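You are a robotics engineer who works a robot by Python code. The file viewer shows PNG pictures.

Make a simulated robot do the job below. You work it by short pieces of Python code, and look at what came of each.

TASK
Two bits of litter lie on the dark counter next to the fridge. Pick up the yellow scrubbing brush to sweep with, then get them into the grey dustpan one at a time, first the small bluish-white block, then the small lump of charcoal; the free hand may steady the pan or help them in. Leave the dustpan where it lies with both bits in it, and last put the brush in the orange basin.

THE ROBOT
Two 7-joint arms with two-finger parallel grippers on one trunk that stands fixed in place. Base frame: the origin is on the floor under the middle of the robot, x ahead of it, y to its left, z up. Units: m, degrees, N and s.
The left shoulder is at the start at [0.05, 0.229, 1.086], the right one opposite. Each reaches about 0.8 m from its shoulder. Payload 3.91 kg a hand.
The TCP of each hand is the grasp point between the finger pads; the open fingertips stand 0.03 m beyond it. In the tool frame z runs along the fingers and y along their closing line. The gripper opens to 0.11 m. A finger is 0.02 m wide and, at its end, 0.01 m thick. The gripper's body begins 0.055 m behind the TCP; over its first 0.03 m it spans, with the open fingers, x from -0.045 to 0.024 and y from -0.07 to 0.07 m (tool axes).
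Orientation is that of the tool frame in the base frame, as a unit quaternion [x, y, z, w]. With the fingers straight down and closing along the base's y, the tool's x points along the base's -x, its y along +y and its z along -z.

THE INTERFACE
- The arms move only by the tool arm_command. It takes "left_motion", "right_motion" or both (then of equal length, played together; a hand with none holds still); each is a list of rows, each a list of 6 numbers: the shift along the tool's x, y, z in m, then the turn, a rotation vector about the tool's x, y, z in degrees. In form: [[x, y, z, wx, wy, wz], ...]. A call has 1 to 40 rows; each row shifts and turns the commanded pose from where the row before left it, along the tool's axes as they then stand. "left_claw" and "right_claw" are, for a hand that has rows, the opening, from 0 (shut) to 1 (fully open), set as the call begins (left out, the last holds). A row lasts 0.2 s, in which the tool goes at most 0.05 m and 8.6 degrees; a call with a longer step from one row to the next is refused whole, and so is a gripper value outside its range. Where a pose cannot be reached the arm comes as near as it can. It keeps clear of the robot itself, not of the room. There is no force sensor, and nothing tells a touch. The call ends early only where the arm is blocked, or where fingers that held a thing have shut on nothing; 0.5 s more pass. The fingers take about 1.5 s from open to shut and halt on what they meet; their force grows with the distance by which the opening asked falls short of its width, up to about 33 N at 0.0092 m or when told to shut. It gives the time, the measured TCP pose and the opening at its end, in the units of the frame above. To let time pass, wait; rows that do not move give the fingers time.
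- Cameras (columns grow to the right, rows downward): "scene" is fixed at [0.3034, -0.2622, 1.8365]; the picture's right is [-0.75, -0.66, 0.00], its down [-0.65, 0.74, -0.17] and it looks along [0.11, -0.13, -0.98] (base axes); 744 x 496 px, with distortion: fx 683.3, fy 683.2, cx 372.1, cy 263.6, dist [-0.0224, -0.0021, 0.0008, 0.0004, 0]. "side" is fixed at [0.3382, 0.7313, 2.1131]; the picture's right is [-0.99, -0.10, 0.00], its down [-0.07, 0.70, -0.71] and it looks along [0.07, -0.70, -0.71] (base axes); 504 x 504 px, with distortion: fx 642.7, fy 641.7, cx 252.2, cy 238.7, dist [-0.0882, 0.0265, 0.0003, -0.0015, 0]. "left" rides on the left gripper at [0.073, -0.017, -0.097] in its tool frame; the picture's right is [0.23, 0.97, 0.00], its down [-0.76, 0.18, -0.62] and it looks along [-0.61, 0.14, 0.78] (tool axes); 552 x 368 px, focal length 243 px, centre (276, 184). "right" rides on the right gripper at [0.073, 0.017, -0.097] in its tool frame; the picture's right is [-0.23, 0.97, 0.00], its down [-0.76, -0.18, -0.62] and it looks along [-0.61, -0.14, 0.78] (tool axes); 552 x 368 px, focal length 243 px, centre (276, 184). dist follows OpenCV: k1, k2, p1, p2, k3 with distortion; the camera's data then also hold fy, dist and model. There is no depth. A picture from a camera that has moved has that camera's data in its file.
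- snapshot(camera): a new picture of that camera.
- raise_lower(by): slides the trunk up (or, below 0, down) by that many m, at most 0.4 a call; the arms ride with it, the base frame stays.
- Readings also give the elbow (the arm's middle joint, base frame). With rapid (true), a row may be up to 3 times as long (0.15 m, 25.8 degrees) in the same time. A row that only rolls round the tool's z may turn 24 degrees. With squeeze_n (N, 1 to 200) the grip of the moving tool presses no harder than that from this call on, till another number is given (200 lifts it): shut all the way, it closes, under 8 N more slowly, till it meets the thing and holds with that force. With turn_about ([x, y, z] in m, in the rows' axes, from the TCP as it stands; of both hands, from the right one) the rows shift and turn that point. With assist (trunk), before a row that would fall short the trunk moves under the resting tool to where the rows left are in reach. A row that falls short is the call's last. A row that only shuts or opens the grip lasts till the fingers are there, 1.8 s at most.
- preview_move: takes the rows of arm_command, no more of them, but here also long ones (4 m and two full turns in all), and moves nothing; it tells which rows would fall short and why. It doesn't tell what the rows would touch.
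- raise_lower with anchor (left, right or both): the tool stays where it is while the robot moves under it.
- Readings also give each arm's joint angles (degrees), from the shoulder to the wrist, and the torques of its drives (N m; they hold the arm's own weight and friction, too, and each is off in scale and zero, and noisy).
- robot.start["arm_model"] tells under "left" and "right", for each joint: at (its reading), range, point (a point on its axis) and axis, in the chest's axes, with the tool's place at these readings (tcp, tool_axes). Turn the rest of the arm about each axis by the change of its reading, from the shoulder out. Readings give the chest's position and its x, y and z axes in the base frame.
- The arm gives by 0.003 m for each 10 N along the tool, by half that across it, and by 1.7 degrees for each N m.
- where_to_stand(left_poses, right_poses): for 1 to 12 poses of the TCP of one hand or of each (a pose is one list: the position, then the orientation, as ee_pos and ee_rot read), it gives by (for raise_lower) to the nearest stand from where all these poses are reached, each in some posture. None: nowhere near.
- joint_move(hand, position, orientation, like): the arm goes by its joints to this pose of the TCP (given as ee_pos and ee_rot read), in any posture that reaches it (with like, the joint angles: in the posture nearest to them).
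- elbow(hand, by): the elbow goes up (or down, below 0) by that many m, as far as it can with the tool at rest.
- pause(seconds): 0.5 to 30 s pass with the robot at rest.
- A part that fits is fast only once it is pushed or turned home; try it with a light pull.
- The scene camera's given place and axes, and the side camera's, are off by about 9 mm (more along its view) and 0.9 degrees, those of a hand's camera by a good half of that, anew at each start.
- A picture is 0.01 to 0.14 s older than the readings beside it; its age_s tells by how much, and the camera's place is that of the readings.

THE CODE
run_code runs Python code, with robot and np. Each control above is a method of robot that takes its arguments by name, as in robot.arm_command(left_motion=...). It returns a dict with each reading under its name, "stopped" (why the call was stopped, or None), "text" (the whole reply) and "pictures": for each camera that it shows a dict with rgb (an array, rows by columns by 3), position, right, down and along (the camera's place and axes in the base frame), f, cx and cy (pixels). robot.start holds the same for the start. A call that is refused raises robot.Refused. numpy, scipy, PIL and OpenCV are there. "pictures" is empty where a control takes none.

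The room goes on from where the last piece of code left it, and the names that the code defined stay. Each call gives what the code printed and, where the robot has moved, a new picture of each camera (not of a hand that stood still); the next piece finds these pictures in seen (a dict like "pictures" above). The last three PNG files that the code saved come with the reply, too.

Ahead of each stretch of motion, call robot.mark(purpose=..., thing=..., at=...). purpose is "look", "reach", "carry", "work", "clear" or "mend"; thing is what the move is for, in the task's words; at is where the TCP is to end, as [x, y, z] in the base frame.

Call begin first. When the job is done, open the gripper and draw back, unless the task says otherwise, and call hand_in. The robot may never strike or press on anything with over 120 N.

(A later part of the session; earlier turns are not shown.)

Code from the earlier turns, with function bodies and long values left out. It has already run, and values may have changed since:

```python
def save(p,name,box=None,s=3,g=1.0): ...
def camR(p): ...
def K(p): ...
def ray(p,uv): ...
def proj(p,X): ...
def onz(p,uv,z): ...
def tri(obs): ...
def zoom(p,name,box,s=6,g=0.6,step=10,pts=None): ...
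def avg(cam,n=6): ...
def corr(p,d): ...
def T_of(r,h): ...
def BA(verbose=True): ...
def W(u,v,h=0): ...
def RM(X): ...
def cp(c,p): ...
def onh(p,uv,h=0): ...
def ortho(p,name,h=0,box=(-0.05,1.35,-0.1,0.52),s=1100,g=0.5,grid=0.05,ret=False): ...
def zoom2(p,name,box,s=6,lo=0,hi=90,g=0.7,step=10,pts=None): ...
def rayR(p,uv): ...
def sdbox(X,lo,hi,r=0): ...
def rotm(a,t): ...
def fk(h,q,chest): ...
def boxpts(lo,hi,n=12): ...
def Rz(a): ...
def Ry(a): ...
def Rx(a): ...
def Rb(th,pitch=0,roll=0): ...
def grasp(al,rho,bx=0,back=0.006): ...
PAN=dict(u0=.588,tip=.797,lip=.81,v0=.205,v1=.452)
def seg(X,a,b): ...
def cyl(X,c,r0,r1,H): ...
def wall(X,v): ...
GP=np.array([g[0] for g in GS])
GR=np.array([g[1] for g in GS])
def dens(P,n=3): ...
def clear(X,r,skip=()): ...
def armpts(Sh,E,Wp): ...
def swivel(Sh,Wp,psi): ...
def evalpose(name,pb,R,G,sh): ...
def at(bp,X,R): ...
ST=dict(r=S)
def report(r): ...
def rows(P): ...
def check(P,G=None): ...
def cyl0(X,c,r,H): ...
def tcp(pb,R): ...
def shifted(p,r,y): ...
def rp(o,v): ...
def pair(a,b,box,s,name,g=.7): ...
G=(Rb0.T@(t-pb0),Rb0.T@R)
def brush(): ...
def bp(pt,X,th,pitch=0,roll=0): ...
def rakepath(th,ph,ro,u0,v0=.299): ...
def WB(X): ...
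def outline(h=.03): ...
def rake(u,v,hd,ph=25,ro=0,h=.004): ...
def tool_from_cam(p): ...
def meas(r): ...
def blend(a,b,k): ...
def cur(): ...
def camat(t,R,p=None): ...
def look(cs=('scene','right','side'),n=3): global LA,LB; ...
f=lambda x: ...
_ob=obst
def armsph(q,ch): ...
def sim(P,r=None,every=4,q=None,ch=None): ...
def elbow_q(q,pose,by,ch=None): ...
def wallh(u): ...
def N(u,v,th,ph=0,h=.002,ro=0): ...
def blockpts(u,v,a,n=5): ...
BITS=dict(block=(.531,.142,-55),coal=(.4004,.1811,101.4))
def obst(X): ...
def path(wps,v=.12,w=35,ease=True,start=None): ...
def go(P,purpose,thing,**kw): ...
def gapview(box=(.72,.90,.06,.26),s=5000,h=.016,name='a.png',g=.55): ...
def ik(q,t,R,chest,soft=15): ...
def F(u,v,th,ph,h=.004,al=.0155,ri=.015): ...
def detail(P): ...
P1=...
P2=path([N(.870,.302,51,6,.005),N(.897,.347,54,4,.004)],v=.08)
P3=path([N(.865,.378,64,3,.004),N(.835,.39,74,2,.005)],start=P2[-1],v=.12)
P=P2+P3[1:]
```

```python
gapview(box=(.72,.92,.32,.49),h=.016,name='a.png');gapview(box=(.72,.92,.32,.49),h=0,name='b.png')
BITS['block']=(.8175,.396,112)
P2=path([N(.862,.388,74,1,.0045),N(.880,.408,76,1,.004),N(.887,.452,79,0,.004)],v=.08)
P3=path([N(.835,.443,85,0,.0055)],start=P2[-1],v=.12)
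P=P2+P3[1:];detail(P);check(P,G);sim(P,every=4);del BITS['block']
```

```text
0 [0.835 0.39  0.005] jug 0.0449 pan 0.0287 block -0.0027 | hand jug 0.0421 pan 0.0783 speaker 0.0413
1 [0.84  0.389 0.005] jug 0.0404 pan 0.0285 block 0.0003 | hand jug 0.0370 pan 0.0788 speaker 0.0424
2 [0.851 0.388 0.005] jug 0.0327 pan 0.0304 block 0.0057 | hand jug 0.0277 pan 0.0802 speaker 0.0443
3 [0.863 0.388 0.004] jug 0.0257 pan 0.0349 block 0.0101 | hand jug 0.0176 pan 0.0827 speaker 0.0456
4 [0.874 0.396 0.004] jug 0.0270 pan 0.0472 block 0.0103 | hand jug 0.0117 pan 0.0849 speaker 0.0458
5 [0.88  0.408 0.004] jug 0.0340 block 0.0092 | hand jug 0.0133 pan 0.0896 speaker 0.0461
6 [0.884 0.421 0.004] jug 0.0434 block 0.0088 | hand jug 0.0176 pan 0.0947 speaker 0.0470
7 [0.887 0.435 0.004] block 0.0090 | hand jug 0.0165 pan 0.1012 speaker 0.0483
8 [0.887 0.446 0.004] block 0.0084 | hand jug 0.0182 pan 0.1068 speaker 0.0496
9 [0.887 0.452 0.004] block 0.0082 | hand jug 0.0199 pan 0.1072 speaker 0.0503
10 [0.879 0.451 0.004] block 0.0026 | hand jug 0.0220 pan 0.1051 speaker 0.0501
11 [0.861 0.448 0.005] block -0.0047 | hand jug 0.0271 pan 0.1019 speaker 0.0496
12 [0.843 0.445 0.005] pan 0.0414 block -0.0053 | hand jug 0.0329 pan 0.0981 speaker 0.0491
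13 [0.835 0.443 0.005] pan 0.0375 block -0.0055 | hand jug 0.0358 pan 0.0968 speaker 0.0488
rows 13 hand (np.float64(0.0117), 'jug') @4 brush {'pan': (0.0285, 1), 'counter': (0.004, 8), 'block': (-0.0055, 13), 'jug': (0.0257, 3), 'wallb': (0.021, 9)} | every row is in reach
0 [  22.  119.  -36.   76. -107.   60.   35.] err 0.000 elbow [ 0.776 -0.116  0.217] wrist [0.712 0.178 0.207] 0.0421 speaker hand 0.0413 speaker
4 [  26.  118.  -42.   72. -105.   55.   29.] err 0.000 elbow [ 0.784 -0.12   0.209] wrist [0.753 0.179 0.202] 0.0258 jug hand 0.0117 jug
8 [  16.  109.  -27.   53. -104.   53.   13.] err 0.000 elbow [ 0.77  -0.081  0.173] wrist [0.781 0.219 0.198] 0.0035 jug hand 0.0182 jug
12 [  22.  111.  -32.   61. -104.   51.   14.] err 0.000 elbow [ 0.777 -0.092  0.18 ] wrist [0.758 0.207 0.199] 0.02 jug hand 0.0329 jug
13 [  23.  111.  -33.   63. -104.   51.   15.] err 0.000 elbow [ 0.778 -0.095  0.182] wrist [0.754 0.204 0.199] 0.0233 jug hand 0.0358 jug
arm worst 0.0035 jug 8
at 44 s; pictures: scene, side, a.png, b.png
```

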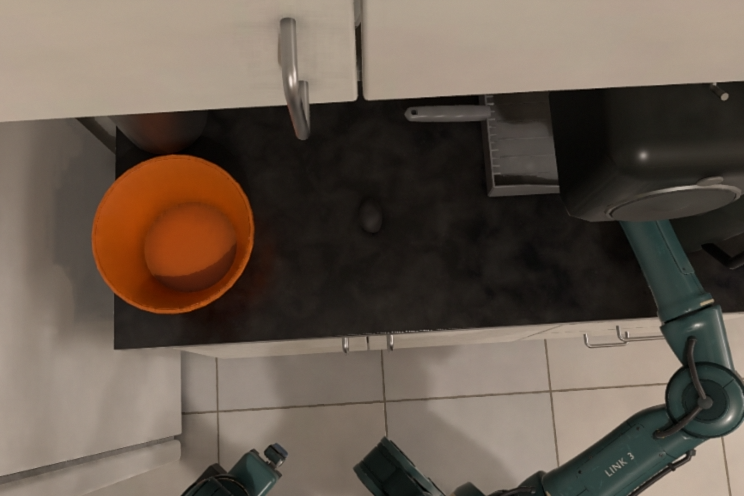

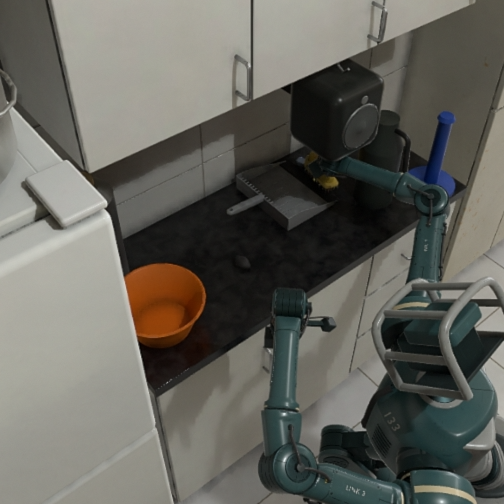

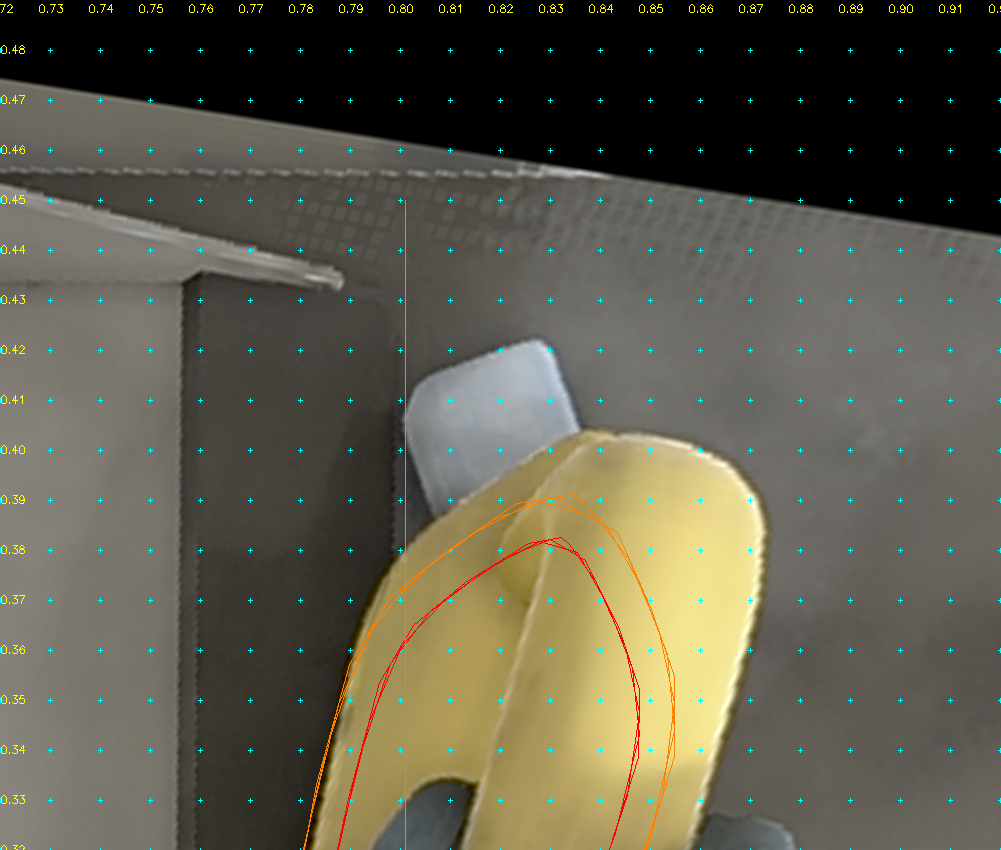

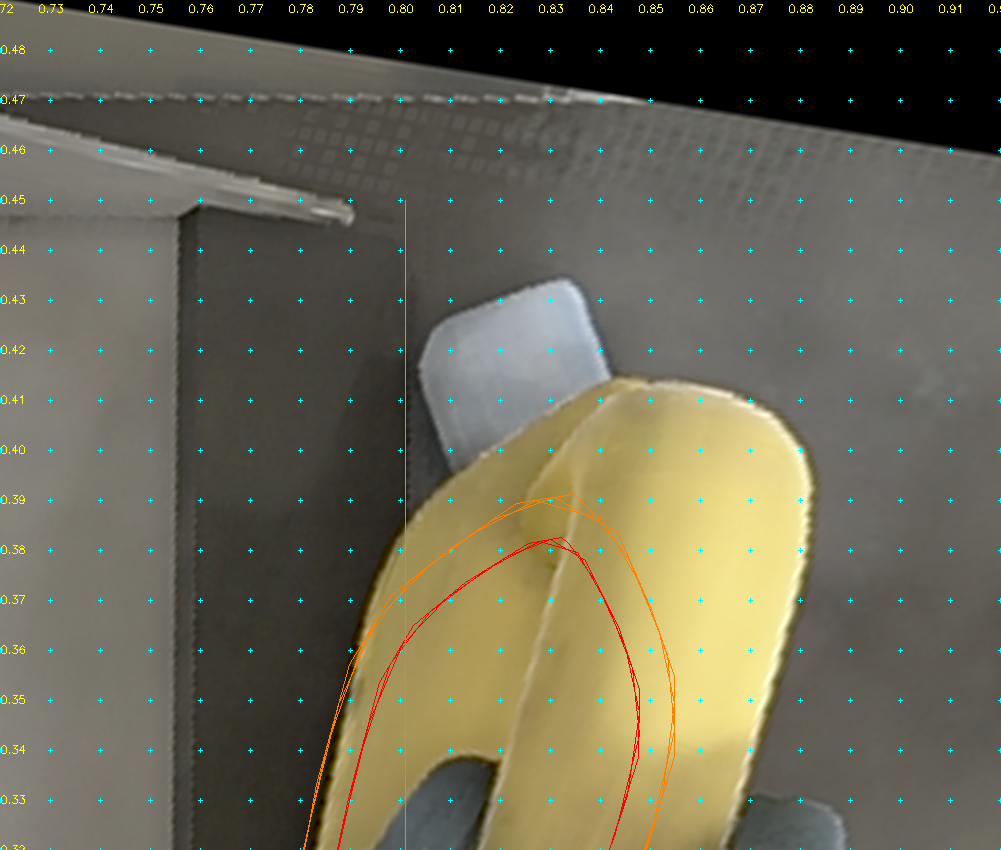

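```python
PAN.update(v1=.445)
BITS['block']=(.8235,.400,111)
P2=path([N(.868,.388,70,1,.0045),N(.890,.41,68,1,.004),N(.907,.452,68,1,.004)],v=.08)
P3=path([N(.875,.446,74,.5,.005),N(.84,.438,82,0,.0055)],start=P2[-1],v=.12)
P=P2+P3[1:];detail(P);check(P,G);sim(P,every=4);del BITS['block']
```

```text
0 [0.835 0.39  0.005] jug 0.0449 pan 0.0287 block -0.0011 | hand jug 0.0421 pan 0.0783 speaker 0.0413
1 [0.842 0.39  0.005] jug 0.0414 pan 0.0297 block 0.0017 | hand jug 0.0383 pan 0.0790 speaker 0.0424
2 [0.856 0.389 0.005] jug 0.0353 pan 0.0327 block 0.0073 | hand jug 0.0311 pan 0.0804 speaker 0.0445
3 [0.871 0.388 0.004] jug 0.0298 pan 0.0380 block 0.0115 | hand jug 0.0242 pan 0.0827 speaker 0.0457
4 [0.883 0.398 0.004] jug 0.0351 block 0.0098 | hand jug 0.0261 pan 0.0874 speaker 0.0460
5 [0.891 0.411 0.004] jug 0.0453 block 0.0082 | hand jug 0.0314 pan 0.0935 speaker 0.0461
6 [0.897 0.424 0.004] block 0.0083 | hand jug 0.0375 pan 0.1003 speaker 0.0461
7 [0.903 0.437 0.004] block 0.0090 | hand jug 0.0460 pan 0.1087 speaker 0.0461
8 [0.906 0.447 0.004] block 0.0085 | hand jug 0.0506 pan 0.1041 speaker 0.0461
9 [0.907 0.452 0.004] block 0.0082 | hand jug 0.0527 pan 0.1017 speaker 0.0461
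10 [0.899 0.451 0.004] block 0.0035 | hand jug 0.0521 pan 0.0998 speaker 0.0463
11 [0.884 0.448 0.005] block -0.0045 | hand jug 0.0506 pan 0.0974 speaker 0.0468
12 [0.863 0.443 0.005] pan 0.0479 block -0.0056 | hand jug 0.0475 pan 0.0970 speaker 0.0477
13 [0.847 0.44  0.005] pan 0.0418 block -0.0055 | hand jug 0.0444 pan 0.0975 speaker 0.0485
14 [0.84  0.438 0.005] pan 0.0394 block -0.0055 | hand jug 0.0426 pan 0.0952 speaker 0.0488
rows 14 hand (np.float64(0.0242), 'jug') @3 brush {'pan': (0.0287, 0), 'counter': (0.0041, 5), 'block': (-0.0056, 12), 'jug': (0.0298, 3), 'wallb': (0.0204, 9)} | every row is in reach
0 [  22.  119.  -36.   76. -107.   60.   35.] err 0.000 elbow [ 0.776 -0.116  0.217] wrist [0.712 0.178 0.207] 0.0421 speaker hand 0.0413 speaker
4 [  19.  116.  -35.   68. -108.   60.   34.] err 0.000 elbow [ 0.773 -0.103  0.207] wrist [0.738 0.195 0.202] 0.038 jug hand 0.0261 jug
8 [  -8.  110.   -8.   44. -104.   58.   21.] err 0.000 elbow [ 0.737 -0.053  0.178] wrist [0.76  0.246 0.202] 0.0286 jug hand 0.0399 block
12 [  13.  110.  -24.   58. -108.   56.   21.] err 0.000 elbow [ 0.765 -0.079  0.179] wrist [0.748 0.22  0.2  ] 0.0295 jug hand 0.0391 block
14 [  22.  112.  -32.   64. -107.   53.   19.] err 0.000 elbow [ 0.777 -0.095  0.184] wrist [0.747 0.204 0.199] 0.0294 jug hand 0.0415 block
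arm worst 0.0274 jug 7
at 44 s; pictures: scene, side
```

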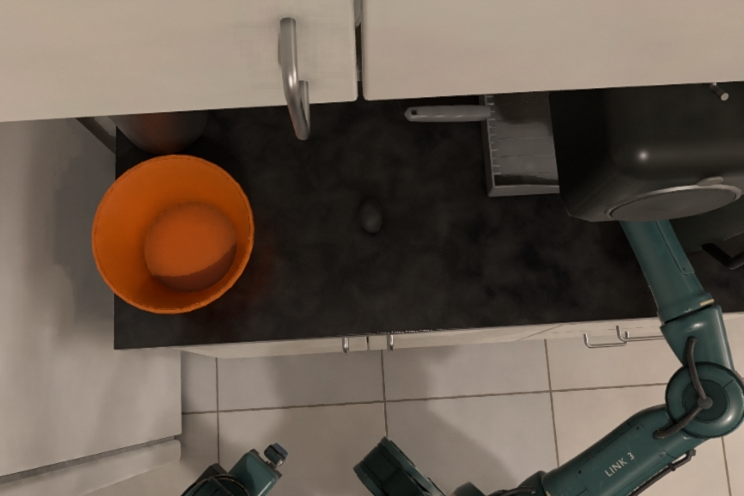

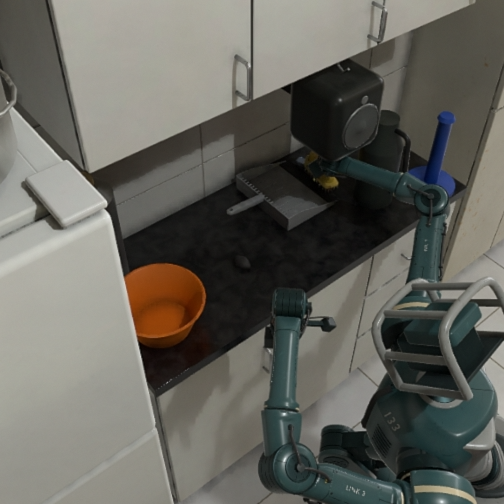

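```python
r=go(P,'work','small bluish-white block')
look();gapview(box=(.68,.90,.30,.49),h=0,name='b.png')
ortho(LB['scene'],'a.png',h=0,box=(.44,.72,.16,.38),s=3000,grid=.02)
```

```text
t=46.9 stop None tcp [0.8209 0.334  0.0819] w 0.026 q [23.5, 110.8, -31.6, 64.1, -108.0, 54.5, 18.7] elbow [ 0.7777 -0.0949  0.1807] chest h 0.081 tau [3.82, 21.4, 7.15, -3.17, -0.74, -1.07, 0.01]
miss [ 0.0002 -0.0001 -0.0005] [0.08 0.26 0.31] nose [0.8403 0.4377 0.0049] th 82.0 arm 0.0292 jug
at 47 s; pictures: scene, right, side, b.png, a.png
```

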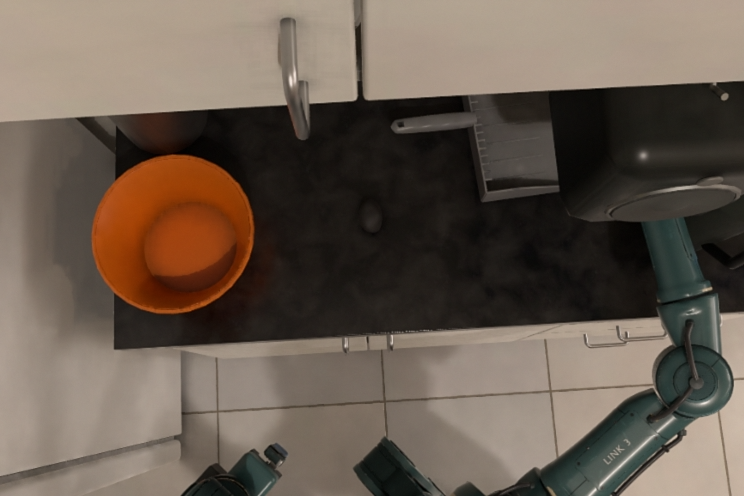

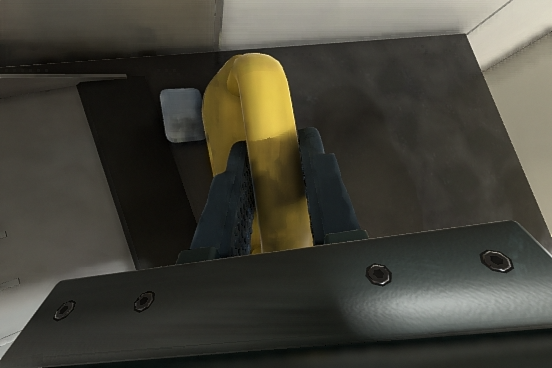

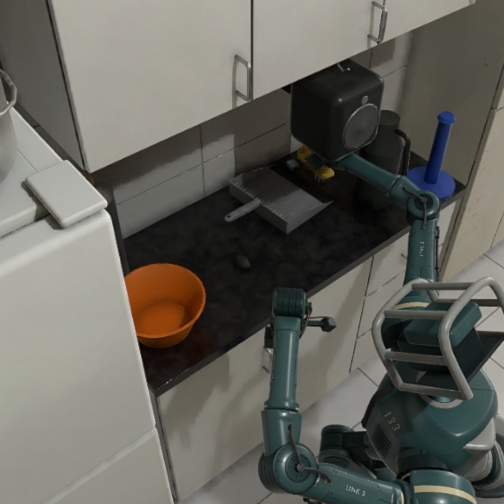

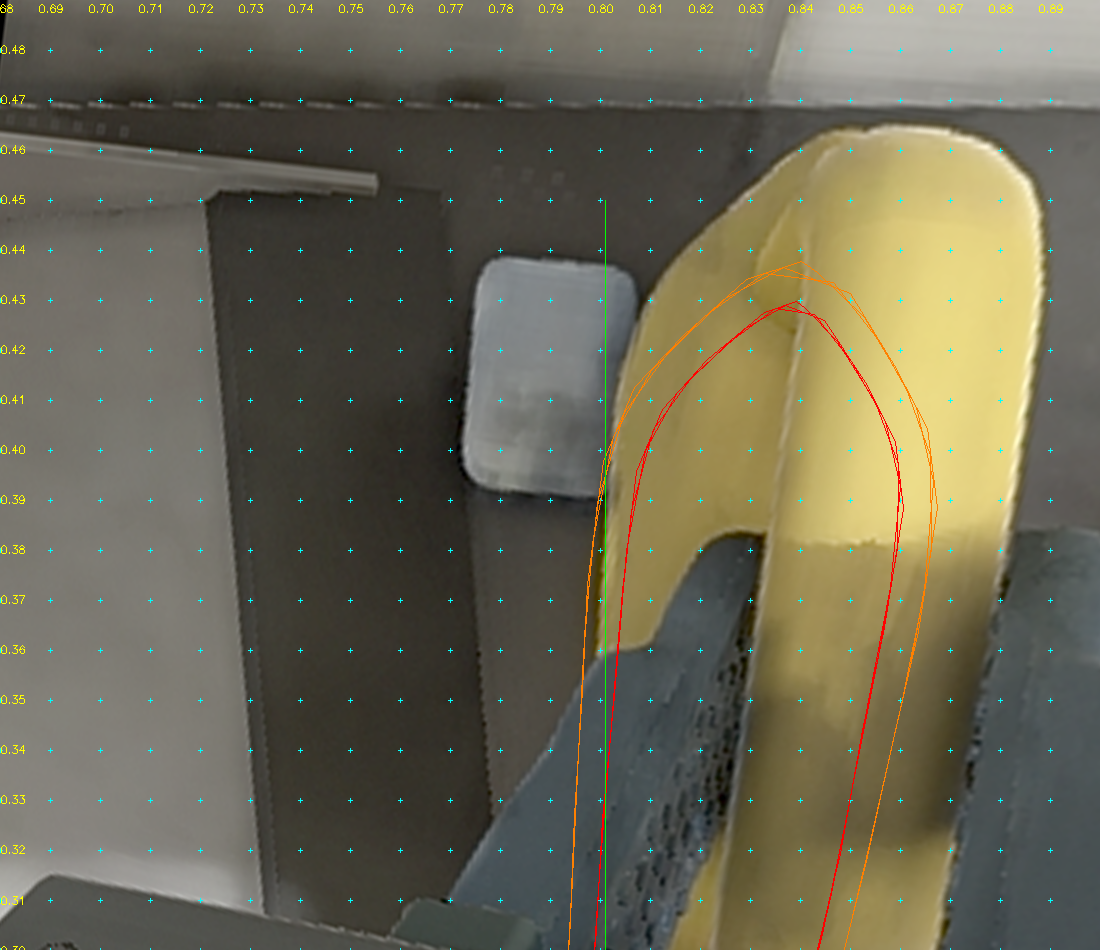

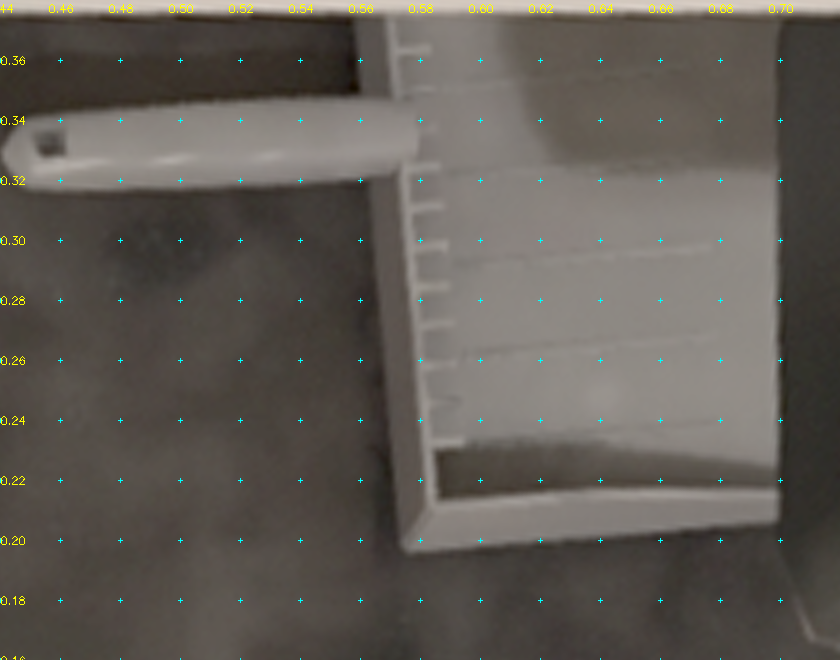

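```python
PAN.update(tip=.78,lip=.79,v0=.21)
u0,v0=.8335,.4405
arc=[(0,0),(-.0012,.0035),(-.003,.0076),(-.0076,.0145),(-.014,.020),(-.0216,.0243),(-.030,.027),(-.034,.029)]
P=[ST['cmd'],N(.8395,.4405,83,0,.0035),N(.8365,.4405,83,0,.003)]+[N(u0+dx,v0,83,0,.003+dz) for dx,dz in arc]
check(P,G);sim(P,every=0)
r=go(P,'work','small bluish-white block')
look();gapview(box=(.68,.90,.30,.49),h=0,name='b.png')
ortho(LB['scene'],'a.png',h=0,box=(.42,.72,.16,.38),s=3000,grid=.02)
zoom(LB['side'],'c.png',(250,135,350,215),s=10,g=.55)
```

```text
rows 10 hand (np.float64(0.0223), 'speaker') @10 brush {'wallb': (0.0325, 10), 'counter': (0.003, 2), 'pan': (0.0325, 10)} | every row is in reach
10 [  17.  112.  -21.   66. -109.   59.   20.] err 0.000 elbow [ 0.768 -0.088  0.19 ] wrist [0.71  0.205 0.226] 0.0243 speaker hand 0.0223 speaker
arm worst 0.0243 speaker 10
t=49.1 stop None tcp [0.7824 0.336  0.1083] w 0.026 q [16.9, 112.0, -21.9, 66.5, -108.7, 58.8, 20.9] elbow [ 0.7679 -0.0898  0.1944] chest h 0.081 tau [4.07, 22.67, 7.41, -3.17, -0.96, -0.84, 0.0]
miss [ 0.0005 -0.0005 -0.0008] [ 0.01 -0.27  0.03] nose [0.7997 0.4404 0.0318] th 83.1 arm 0.0264 speaker
at 49 s; pictures: scene, right, side, b.png, a.png, c.png
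```

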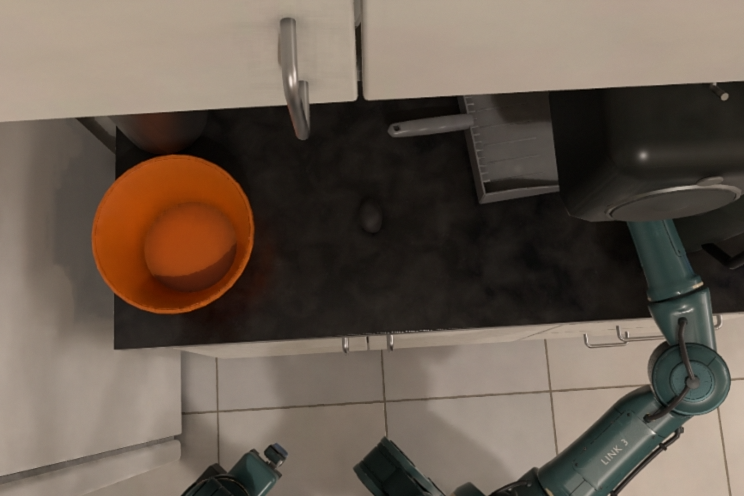

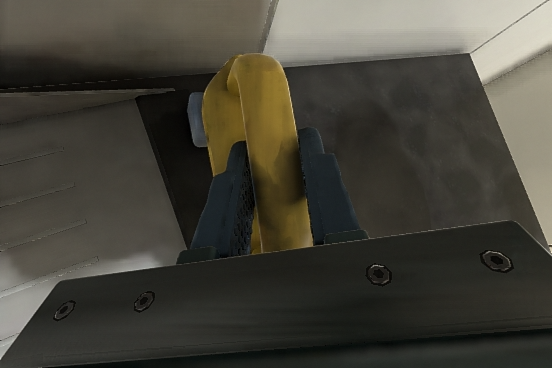

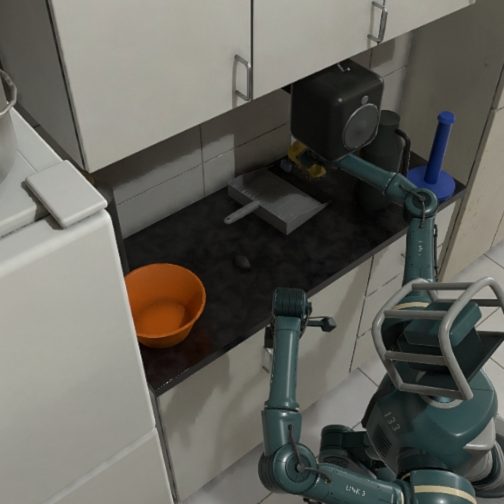

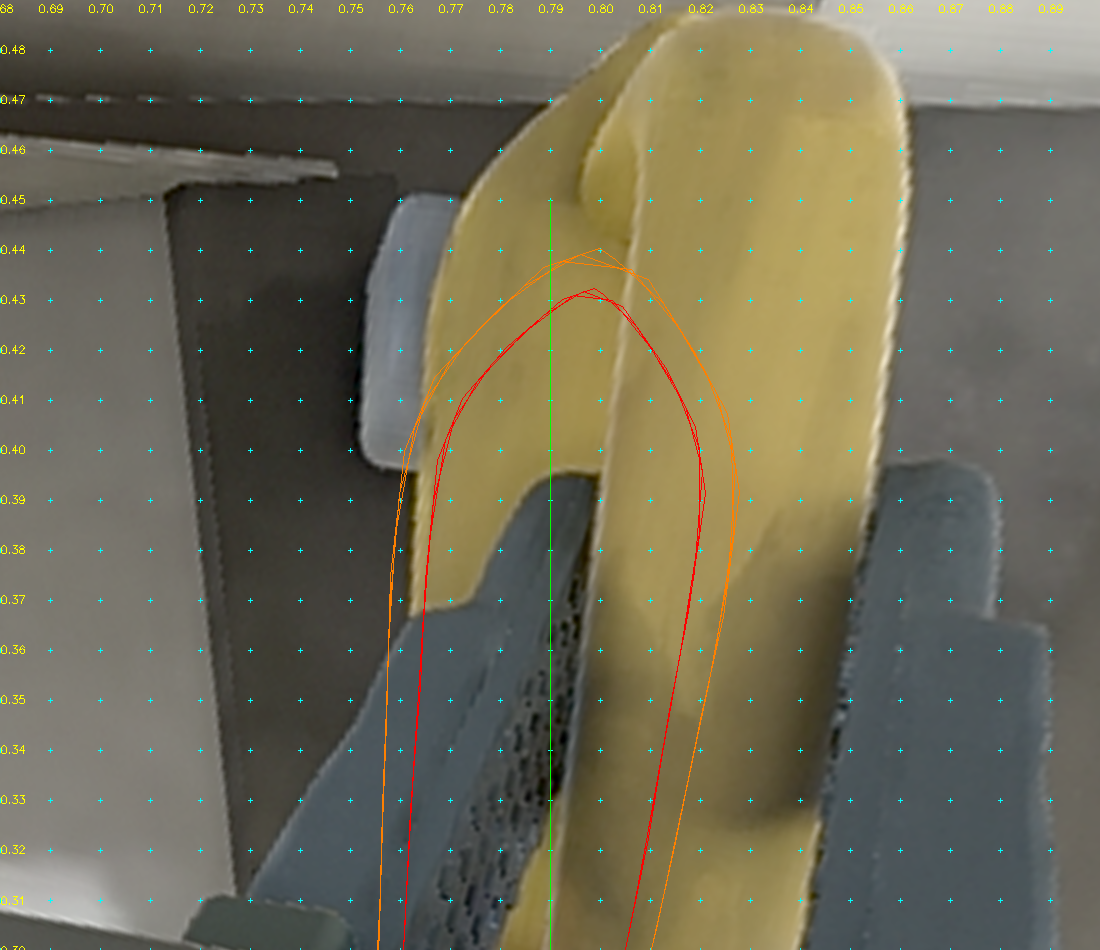

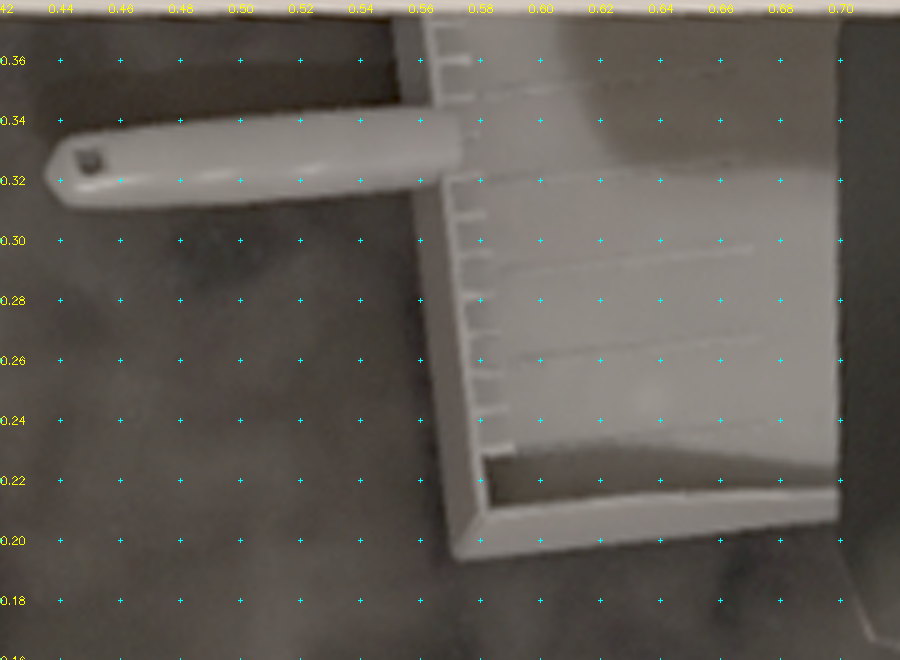

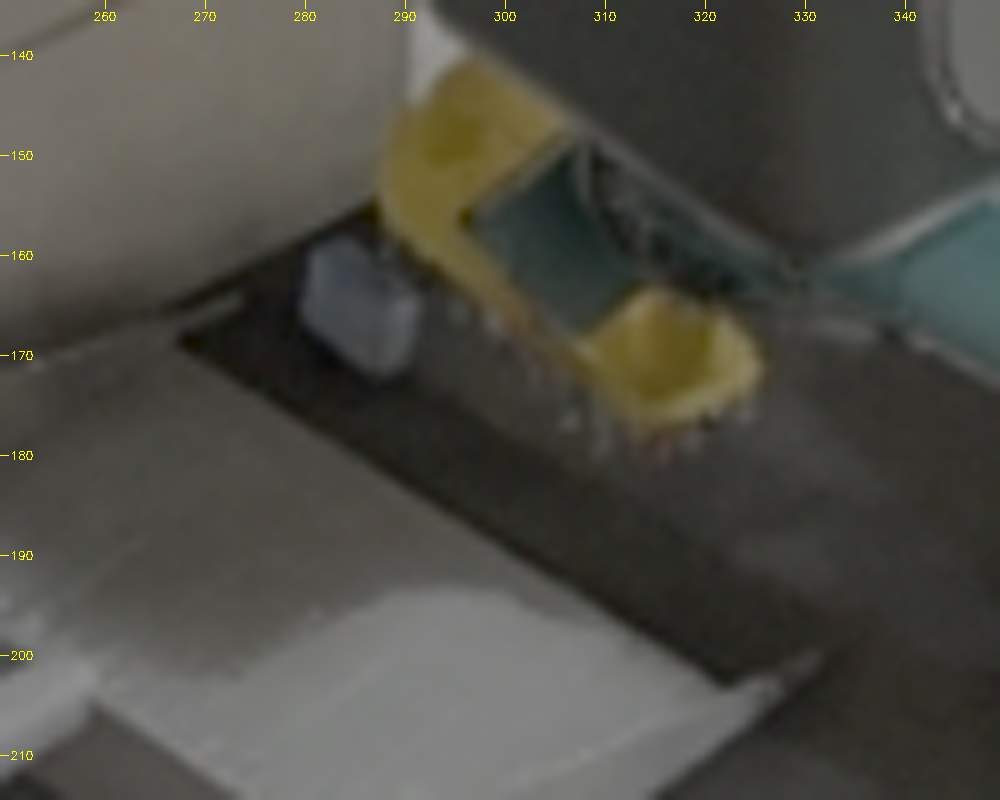

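```python
PAN.update(v1=.454,tip=.76)
Pa=path([N(.808,.448,86,0,.031),N(.808,.452,88,0,.0255)],v=.05)
P=Pa+path([N(.783,.451,89,0,.026)],start=Pa[-1],v=.04)[1:];check(P,G);sim(P,every=0)
r=go(P,'work','small bluish-white block')
def trio(box=(.66,.86,.32,.49)):
    look();gapview(box=box,h=0,name='b.png')
    ortho(LB['scene'],'a.png',h=0,box=(.42,.72,.16,.38),s=3000,grid=.02)
    zoom(LB['side'],'c.png',(225,140,365,240),s=7.5,g=.55)
trio()
```

```text
rows 10 hand (np.float64(0.0227), 'speaker') @0 brush {'wallb': (0.021, 5), 'counter': (0.0255, 5), 'pan': (0.0299, 10)} | every row is in reach
10 [  18.  110.  -22.   65. -106.   56.   13.] err 0.000 elbow [ 0.771 -0.086  0.181] wrist [0.719 0.207 0.22 ] 0.0303 speaker hand 0.0283 speaker
arm worst 0.0247 speaker 0
t=51.4 stop None tcp [0.7773 0.3459 0.1032] w 0.026 q [18.1, 110.1, -21.2, 64.6, -106.1, 55.8, 13.0] elbow [ 0.7695 -0.0872  0.1842] chest h 0.081 tau [4.38, 23.11, 7.49, -2.21, -0.77, -0.98, 0.02]
miss [0.0012 0.0007 0.0008] [-0.07  0.06 -0.07] nose [0.7837 0.4514 0.0264] th 89.0 arm 0.0296 speaker
at 51 s; pictures: scene, right, side, b.png, a.png, c.png
```

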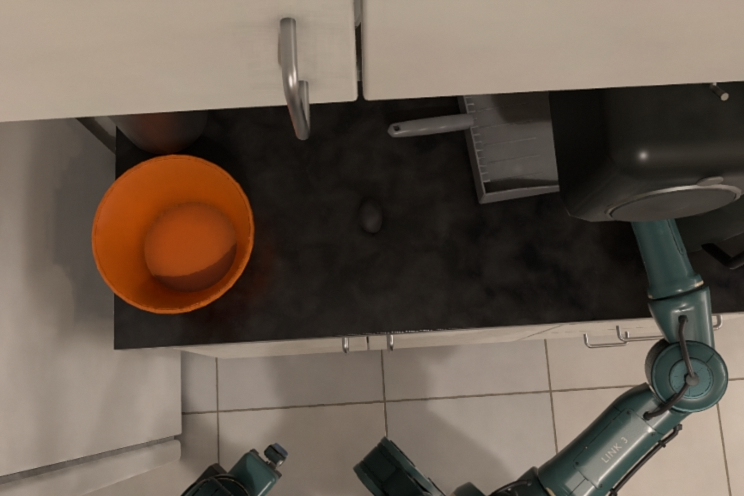

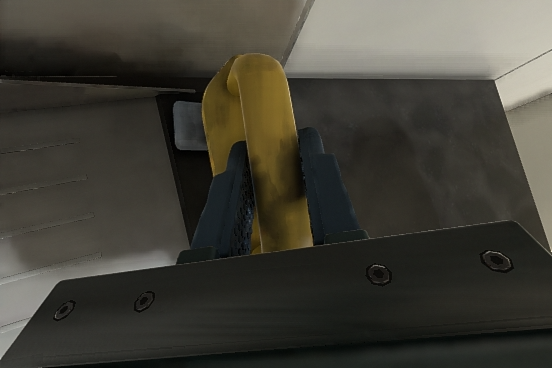

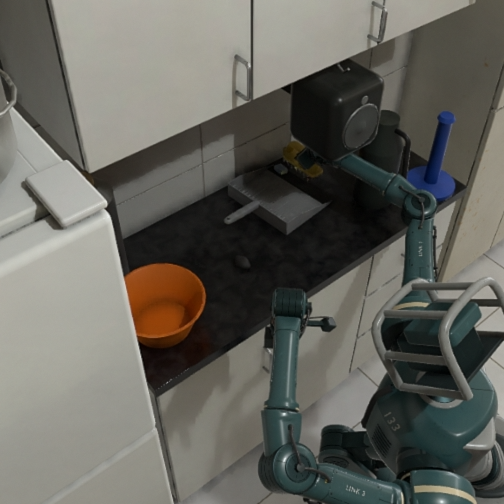

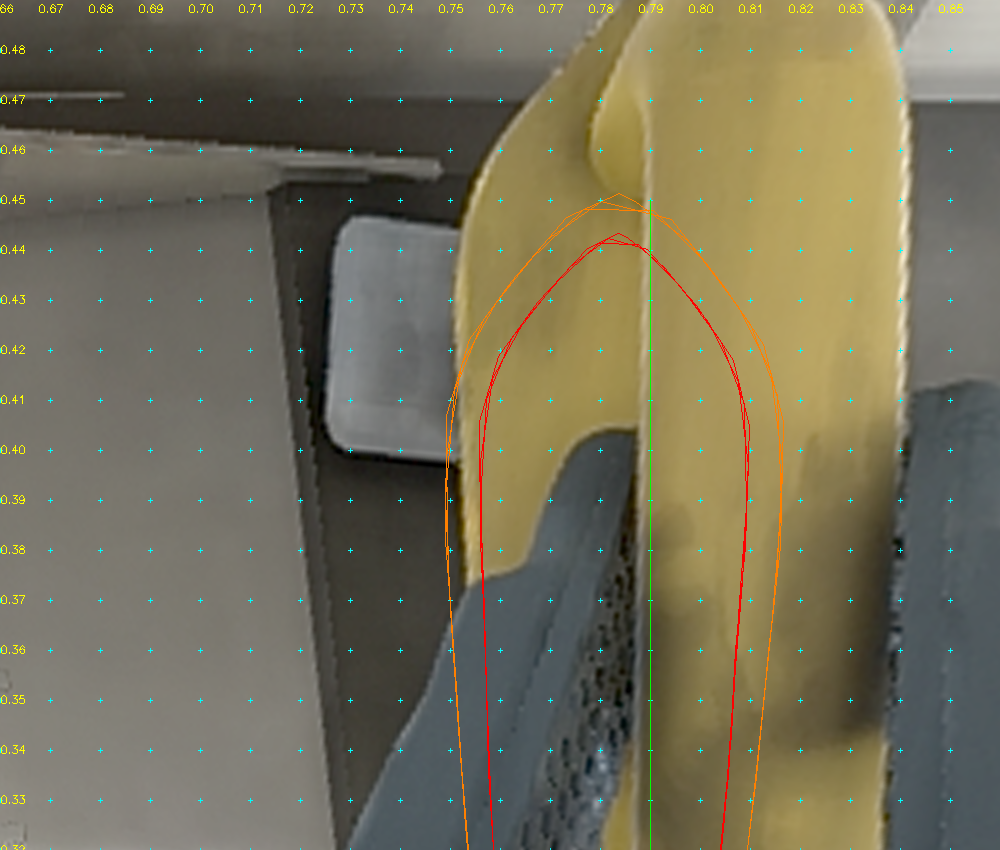

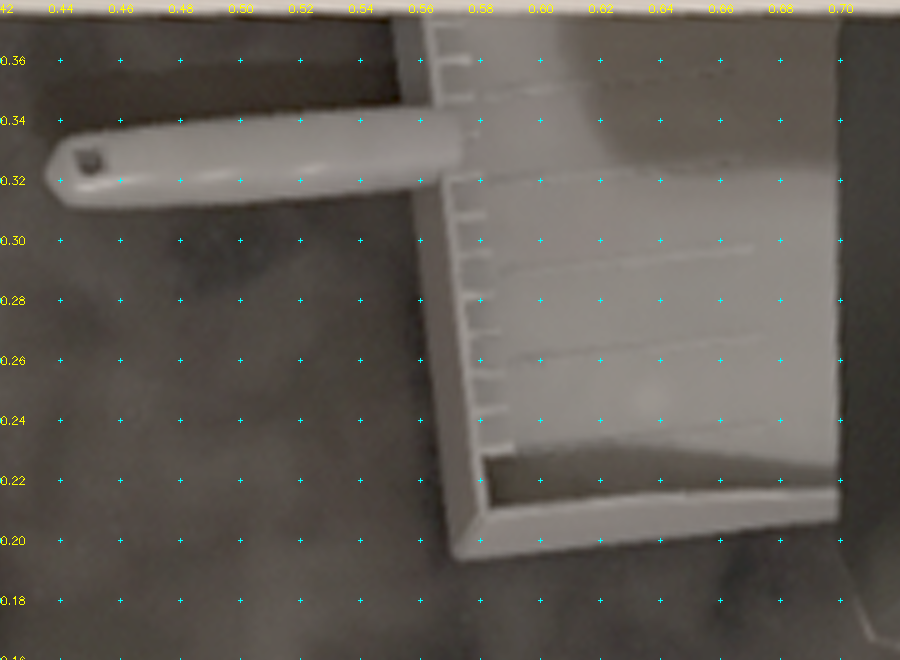

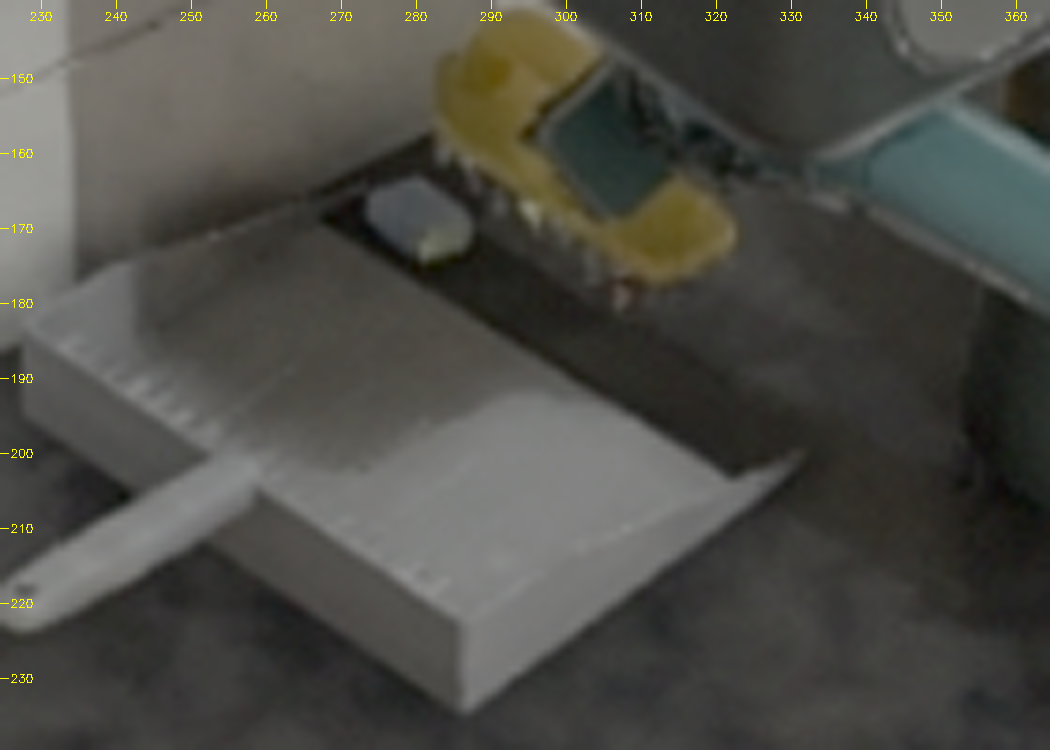

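```python
PT0=np.array([.801,.3235]) # middle of the lip where the pan first lay
PP_=dict(lip=np.array([.7735,.333]),a=6.4)
def topan(X): return (X-np.r_[PP_['lip'],0])@Rz(PP_['a'])+np.r_[PT0,0]
def frompan(X): return (np.atleast_2d(X)-np.r_[PT0,0])@Rz(PP_['a']).T+np.r_[PP_['lip'],0]
PAN.update(u0=.585,tip=.79,lip=.801,v0=.202,v1=.445)
_ob3=obst
def obst(X):
    d=_ob3(X);Y=topan(X);e=_ob(Y);d['pan']=e['pan'];d['panh']=e['panh']
    ins=(Y[:,0]>.585)&(Y[:,0]<.803)&(Y[:,1]>.2)&(Y[:,1]<.447)
    d['ramp']=np.where(ins,Y[:,2]-np.interp(Y[:,0],[.755,.76,.801],[.0045,.0075,.001]),1);return d
print(frompan([[.585,.204,0],[.79,.444,0],[.79,.203,0],[.801,.203,0]]))
Pa=path([N(.791,.455,92,0,.022),N(.791,.456,94,0,.009)],v=.05)
P=Pa+path([N(.755,.447,95,0,.0145),N(.695,.431,96,0,.013)],start=Pa[-1],v=.06)[1:];check(P,G);sim(P,every=0)
if min(clear(t+GP@R.T,GR)[0] for t,R in P)>.011:
    r=go(P,'work','small bluish-white block');trio((.6,.82,.30,.49))
```

```text
[[0.5722 0.1902 0.    ]
 [0.7491 0.4515 0.    ]
 [0.776  0.212  0.    ]
 [0.7869 0.2133 0.    ]]
rows 16 hand (np.float64(0.028), 'speaker') @0 brush {'wallb': (0.017, 5), 'pan': (0.0172, 11), 'counter': (0.009, 5), 'ramp': (0.0055, 16)} | every row is in reach
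16 [  22.  112.  -25.   80. -109.   56.   21.] err 0.000 elbow [ 0.776 -0.096  0.188] wrist [0.661 0.181 0.207] 0.0433 speaker hand 0.0413 speaker
arm worst 0.0267 jug 5
t=54.9 stop None tcp [0.7012 0.3251 0.0905] w 0.026 q [22.5, 111.6, -24.5, 79.8, -109.7, 56.6, 21.0] elbow [ 0.7768 -0.0938  0.1877] chest h 0.080 tau [3.83, 19.71, 8.72, -3.17, -0.99, -0.85, 0.0]
miss [-0.0005 -0.0007  0.0013] [-0.02 -0.01  0.07] nose [0.6947 0.4306 0.0137] th 96.0 arm 0.042 speaker
at 55 s; pictures: scene, right, side, b.png, a.png, c.png
```

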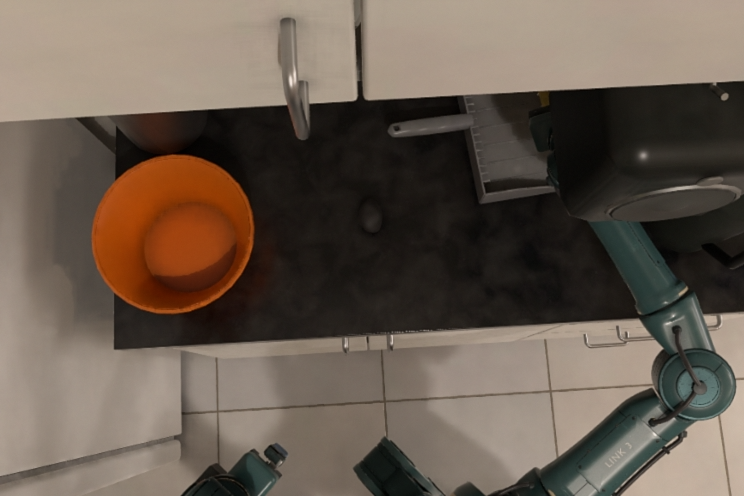

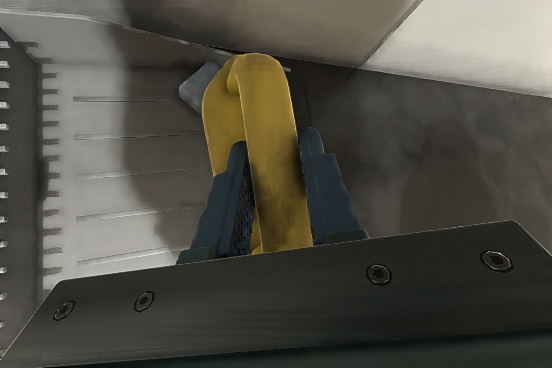

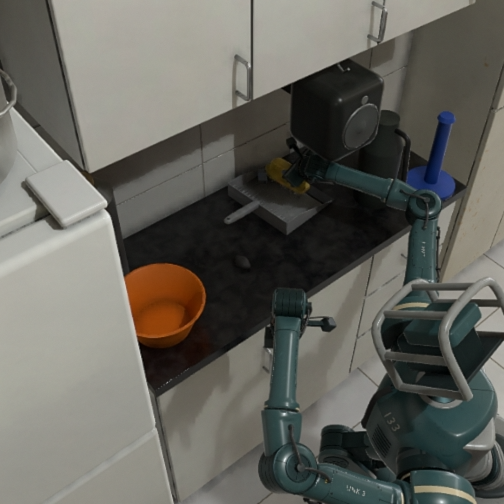

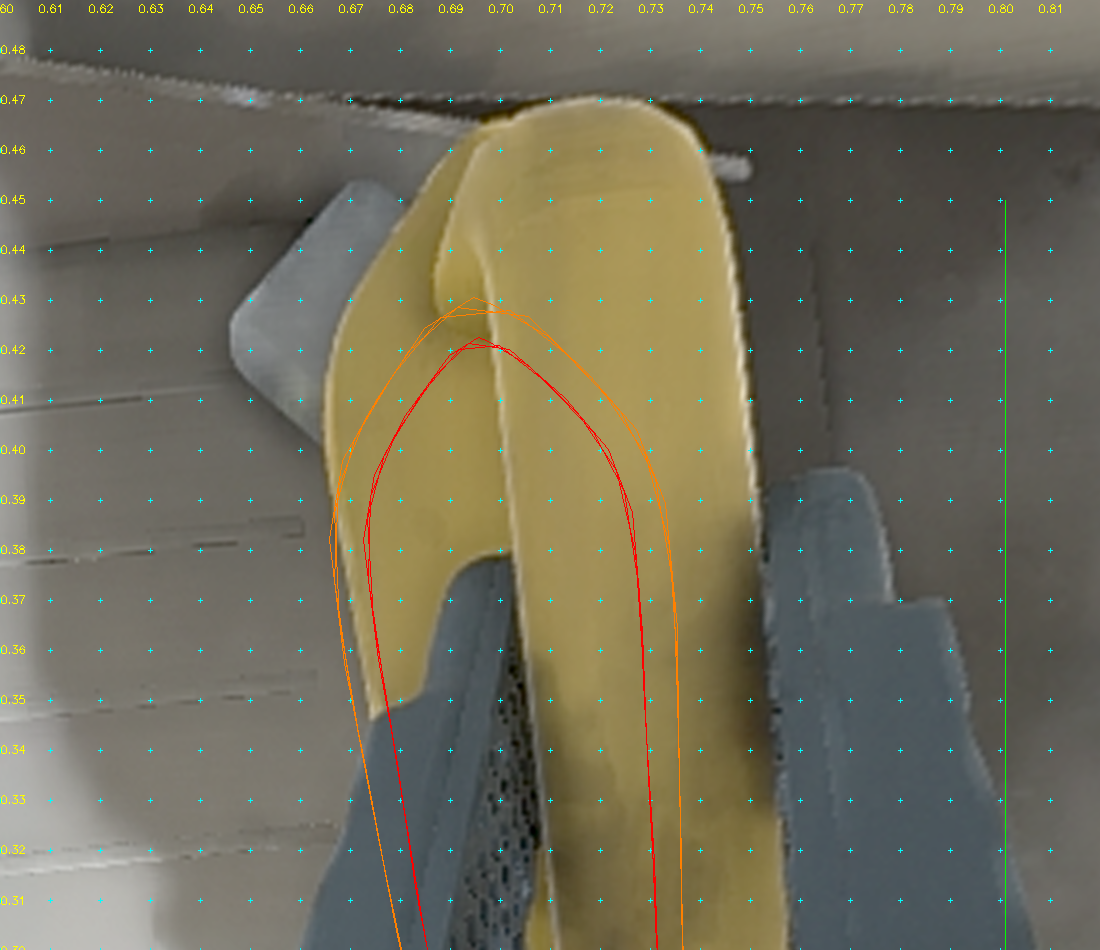

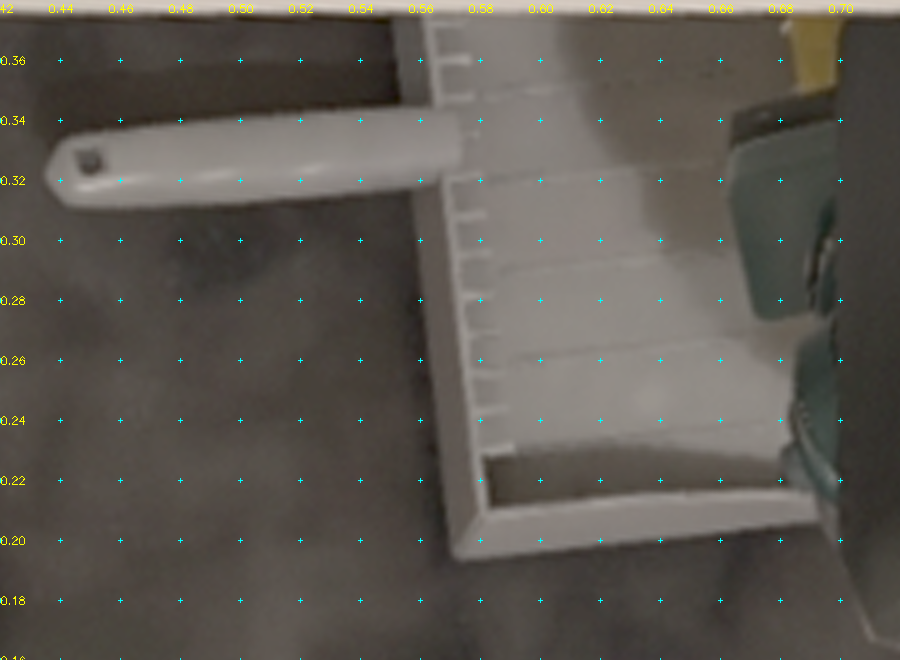

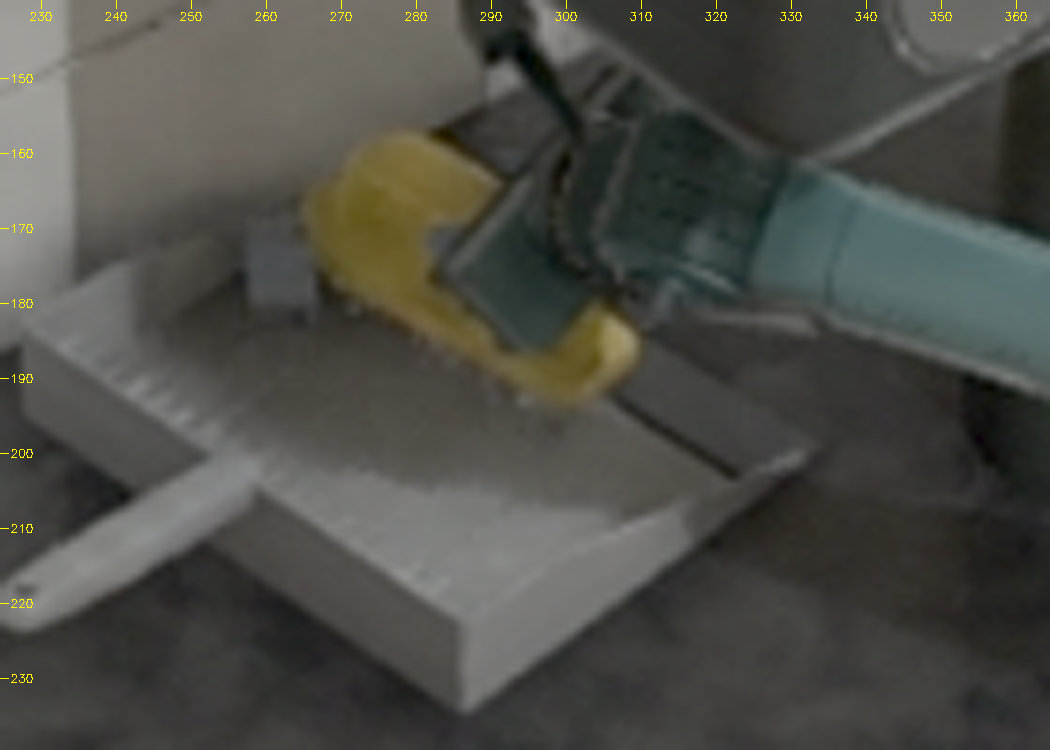

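```python
Pa=path([N(.665,.423,97,0,.012)],v=.06)
Pb=path([N(.72,.415,92,0,.024),N(.768,.37,88,0,.03),N(.765,.28,88,0,.03),N(.745,.19,86,0,.032),N(.66,.165,82,0,.034),N(.55,.165,78,0,.038),N(.44,.22,73,0,.042),N(.378,.262,70,0,.035),N(.372,.266,70,0,.007)],start=Pa[-1],v=[.1,.12,.13,.13,.15,.16,.16,.14,.08])
check(Pa+Pb[1:],G);q=sim(Pa+Pb[1:],every=3)
```

```text
rows 35 hand (np.float64(0.0102), 'basin') @35 brush {'pan': (0.0121, 15), 'counter': (0.007, 35), 'ramp': (0.0059, 0), 'jug': (0.037, 15), 'coal': (0.0046, 35)} | every row is in reach
0 [  23.  112.  -25.   80. -110.   56.   21.] err 0.000 elbow [ 0.777 -0.095  0.185] wrist [0.661 0.181 0.207] 0.0429 speaker hand 0.0409 speaker
3 [  22.  112.  -23.   83. -111.   58.   24.] err 0.000 elbow [ 0.775 -0.094  0.187] wrist [0.644 0.176 0.206] 0.0438 speaker hand 0.0418 speaker
6 [  21.  112.  -23.   83. -111.   58.   25.] err 0.000 elbow [ 0.775 -0.095  0.189] wrist [0.641 0.173 0.208] 0.0422 speaker hand 0.0402 speaker
9 [  29.  116.  -32.   83. -109.   58.   25.] err 0.000 elbow [ 0.786 -0.117  0.201] wrist [0.678 0.163 0.22 ] 0.0302 speaker hand 0.0282 speaker
12 [  40.  127.  -46.   96. -107.   57.   30.] err 0.000 elbow [ 0.808 -0.178  0.225] wrist [0.699 0.103 0.224] 0.0263 speaker hand 0.0243 speaker
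15 [  54.  137.  -52.  114. -108.   62.   34.] err 0.000 elbow [ 0.83  -0.245  0.217] wrist [0.695 0.023 0.224] 0.0433 speaker hand 0.0313 speaker
18 [  72.  138.  -52.  129. -111.   80.   35.] err 0.000 elbow [ 0.854 -0.277  0.16 ] wrist [ 0.67  -0.049  0.226] 0.0972 speaker hand 0.0305 speaker
21 [  64.  126.  -37.  137. -109.   99.   53.] err 0.000 elbow [ 0.841 -0.205  0.17 ] wrist [ 0.579 -0.069  0.227] 0.116 speaker hand 0.0373 speaker
24 [ 22. 126.  -2. 134. -99. 101.  76.] err 0.000 elbow [ 0.766 -0.143  0.257] wrist [ 0.477 -0.064  0.23 ] 0.1307 speaker hand 0.0815 speaker
27 [ -9. 134.  22. 121. -93. 102.  87.] err 0.000 elbow [ 0.669 -0.093  0.297] wrist [ 0.38  -0.04   0.234] 0.102 speaker hand 0.0855 counter
30 [-33. 141.  38.  99. -95. 105.  86.] err 0.000 elbow [ 0.581 -0.048  0.281] wrist [0.291 0.016 0.235] 0.0617 speaker hand 0.0619 coal
33 [ -48.  146.   49.   82. -100.  108.   83.] err 0.000 elbow [ 0.523 -0.024  0.248] wrist [0.235 0.055 0.221] 0.0764 speaker hand 0.0237 basin
35 [ -51.  145.   50.   83. -102.  108.   84.] err 0.000 elbow [ 0.522 -0.017  0.236] wrist [0.232 0.056 0.201] 0.057 basin hand 0.0102 basin
arm worst 0.0263 speaker 11
at 55 s; pictures: scene, side
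```

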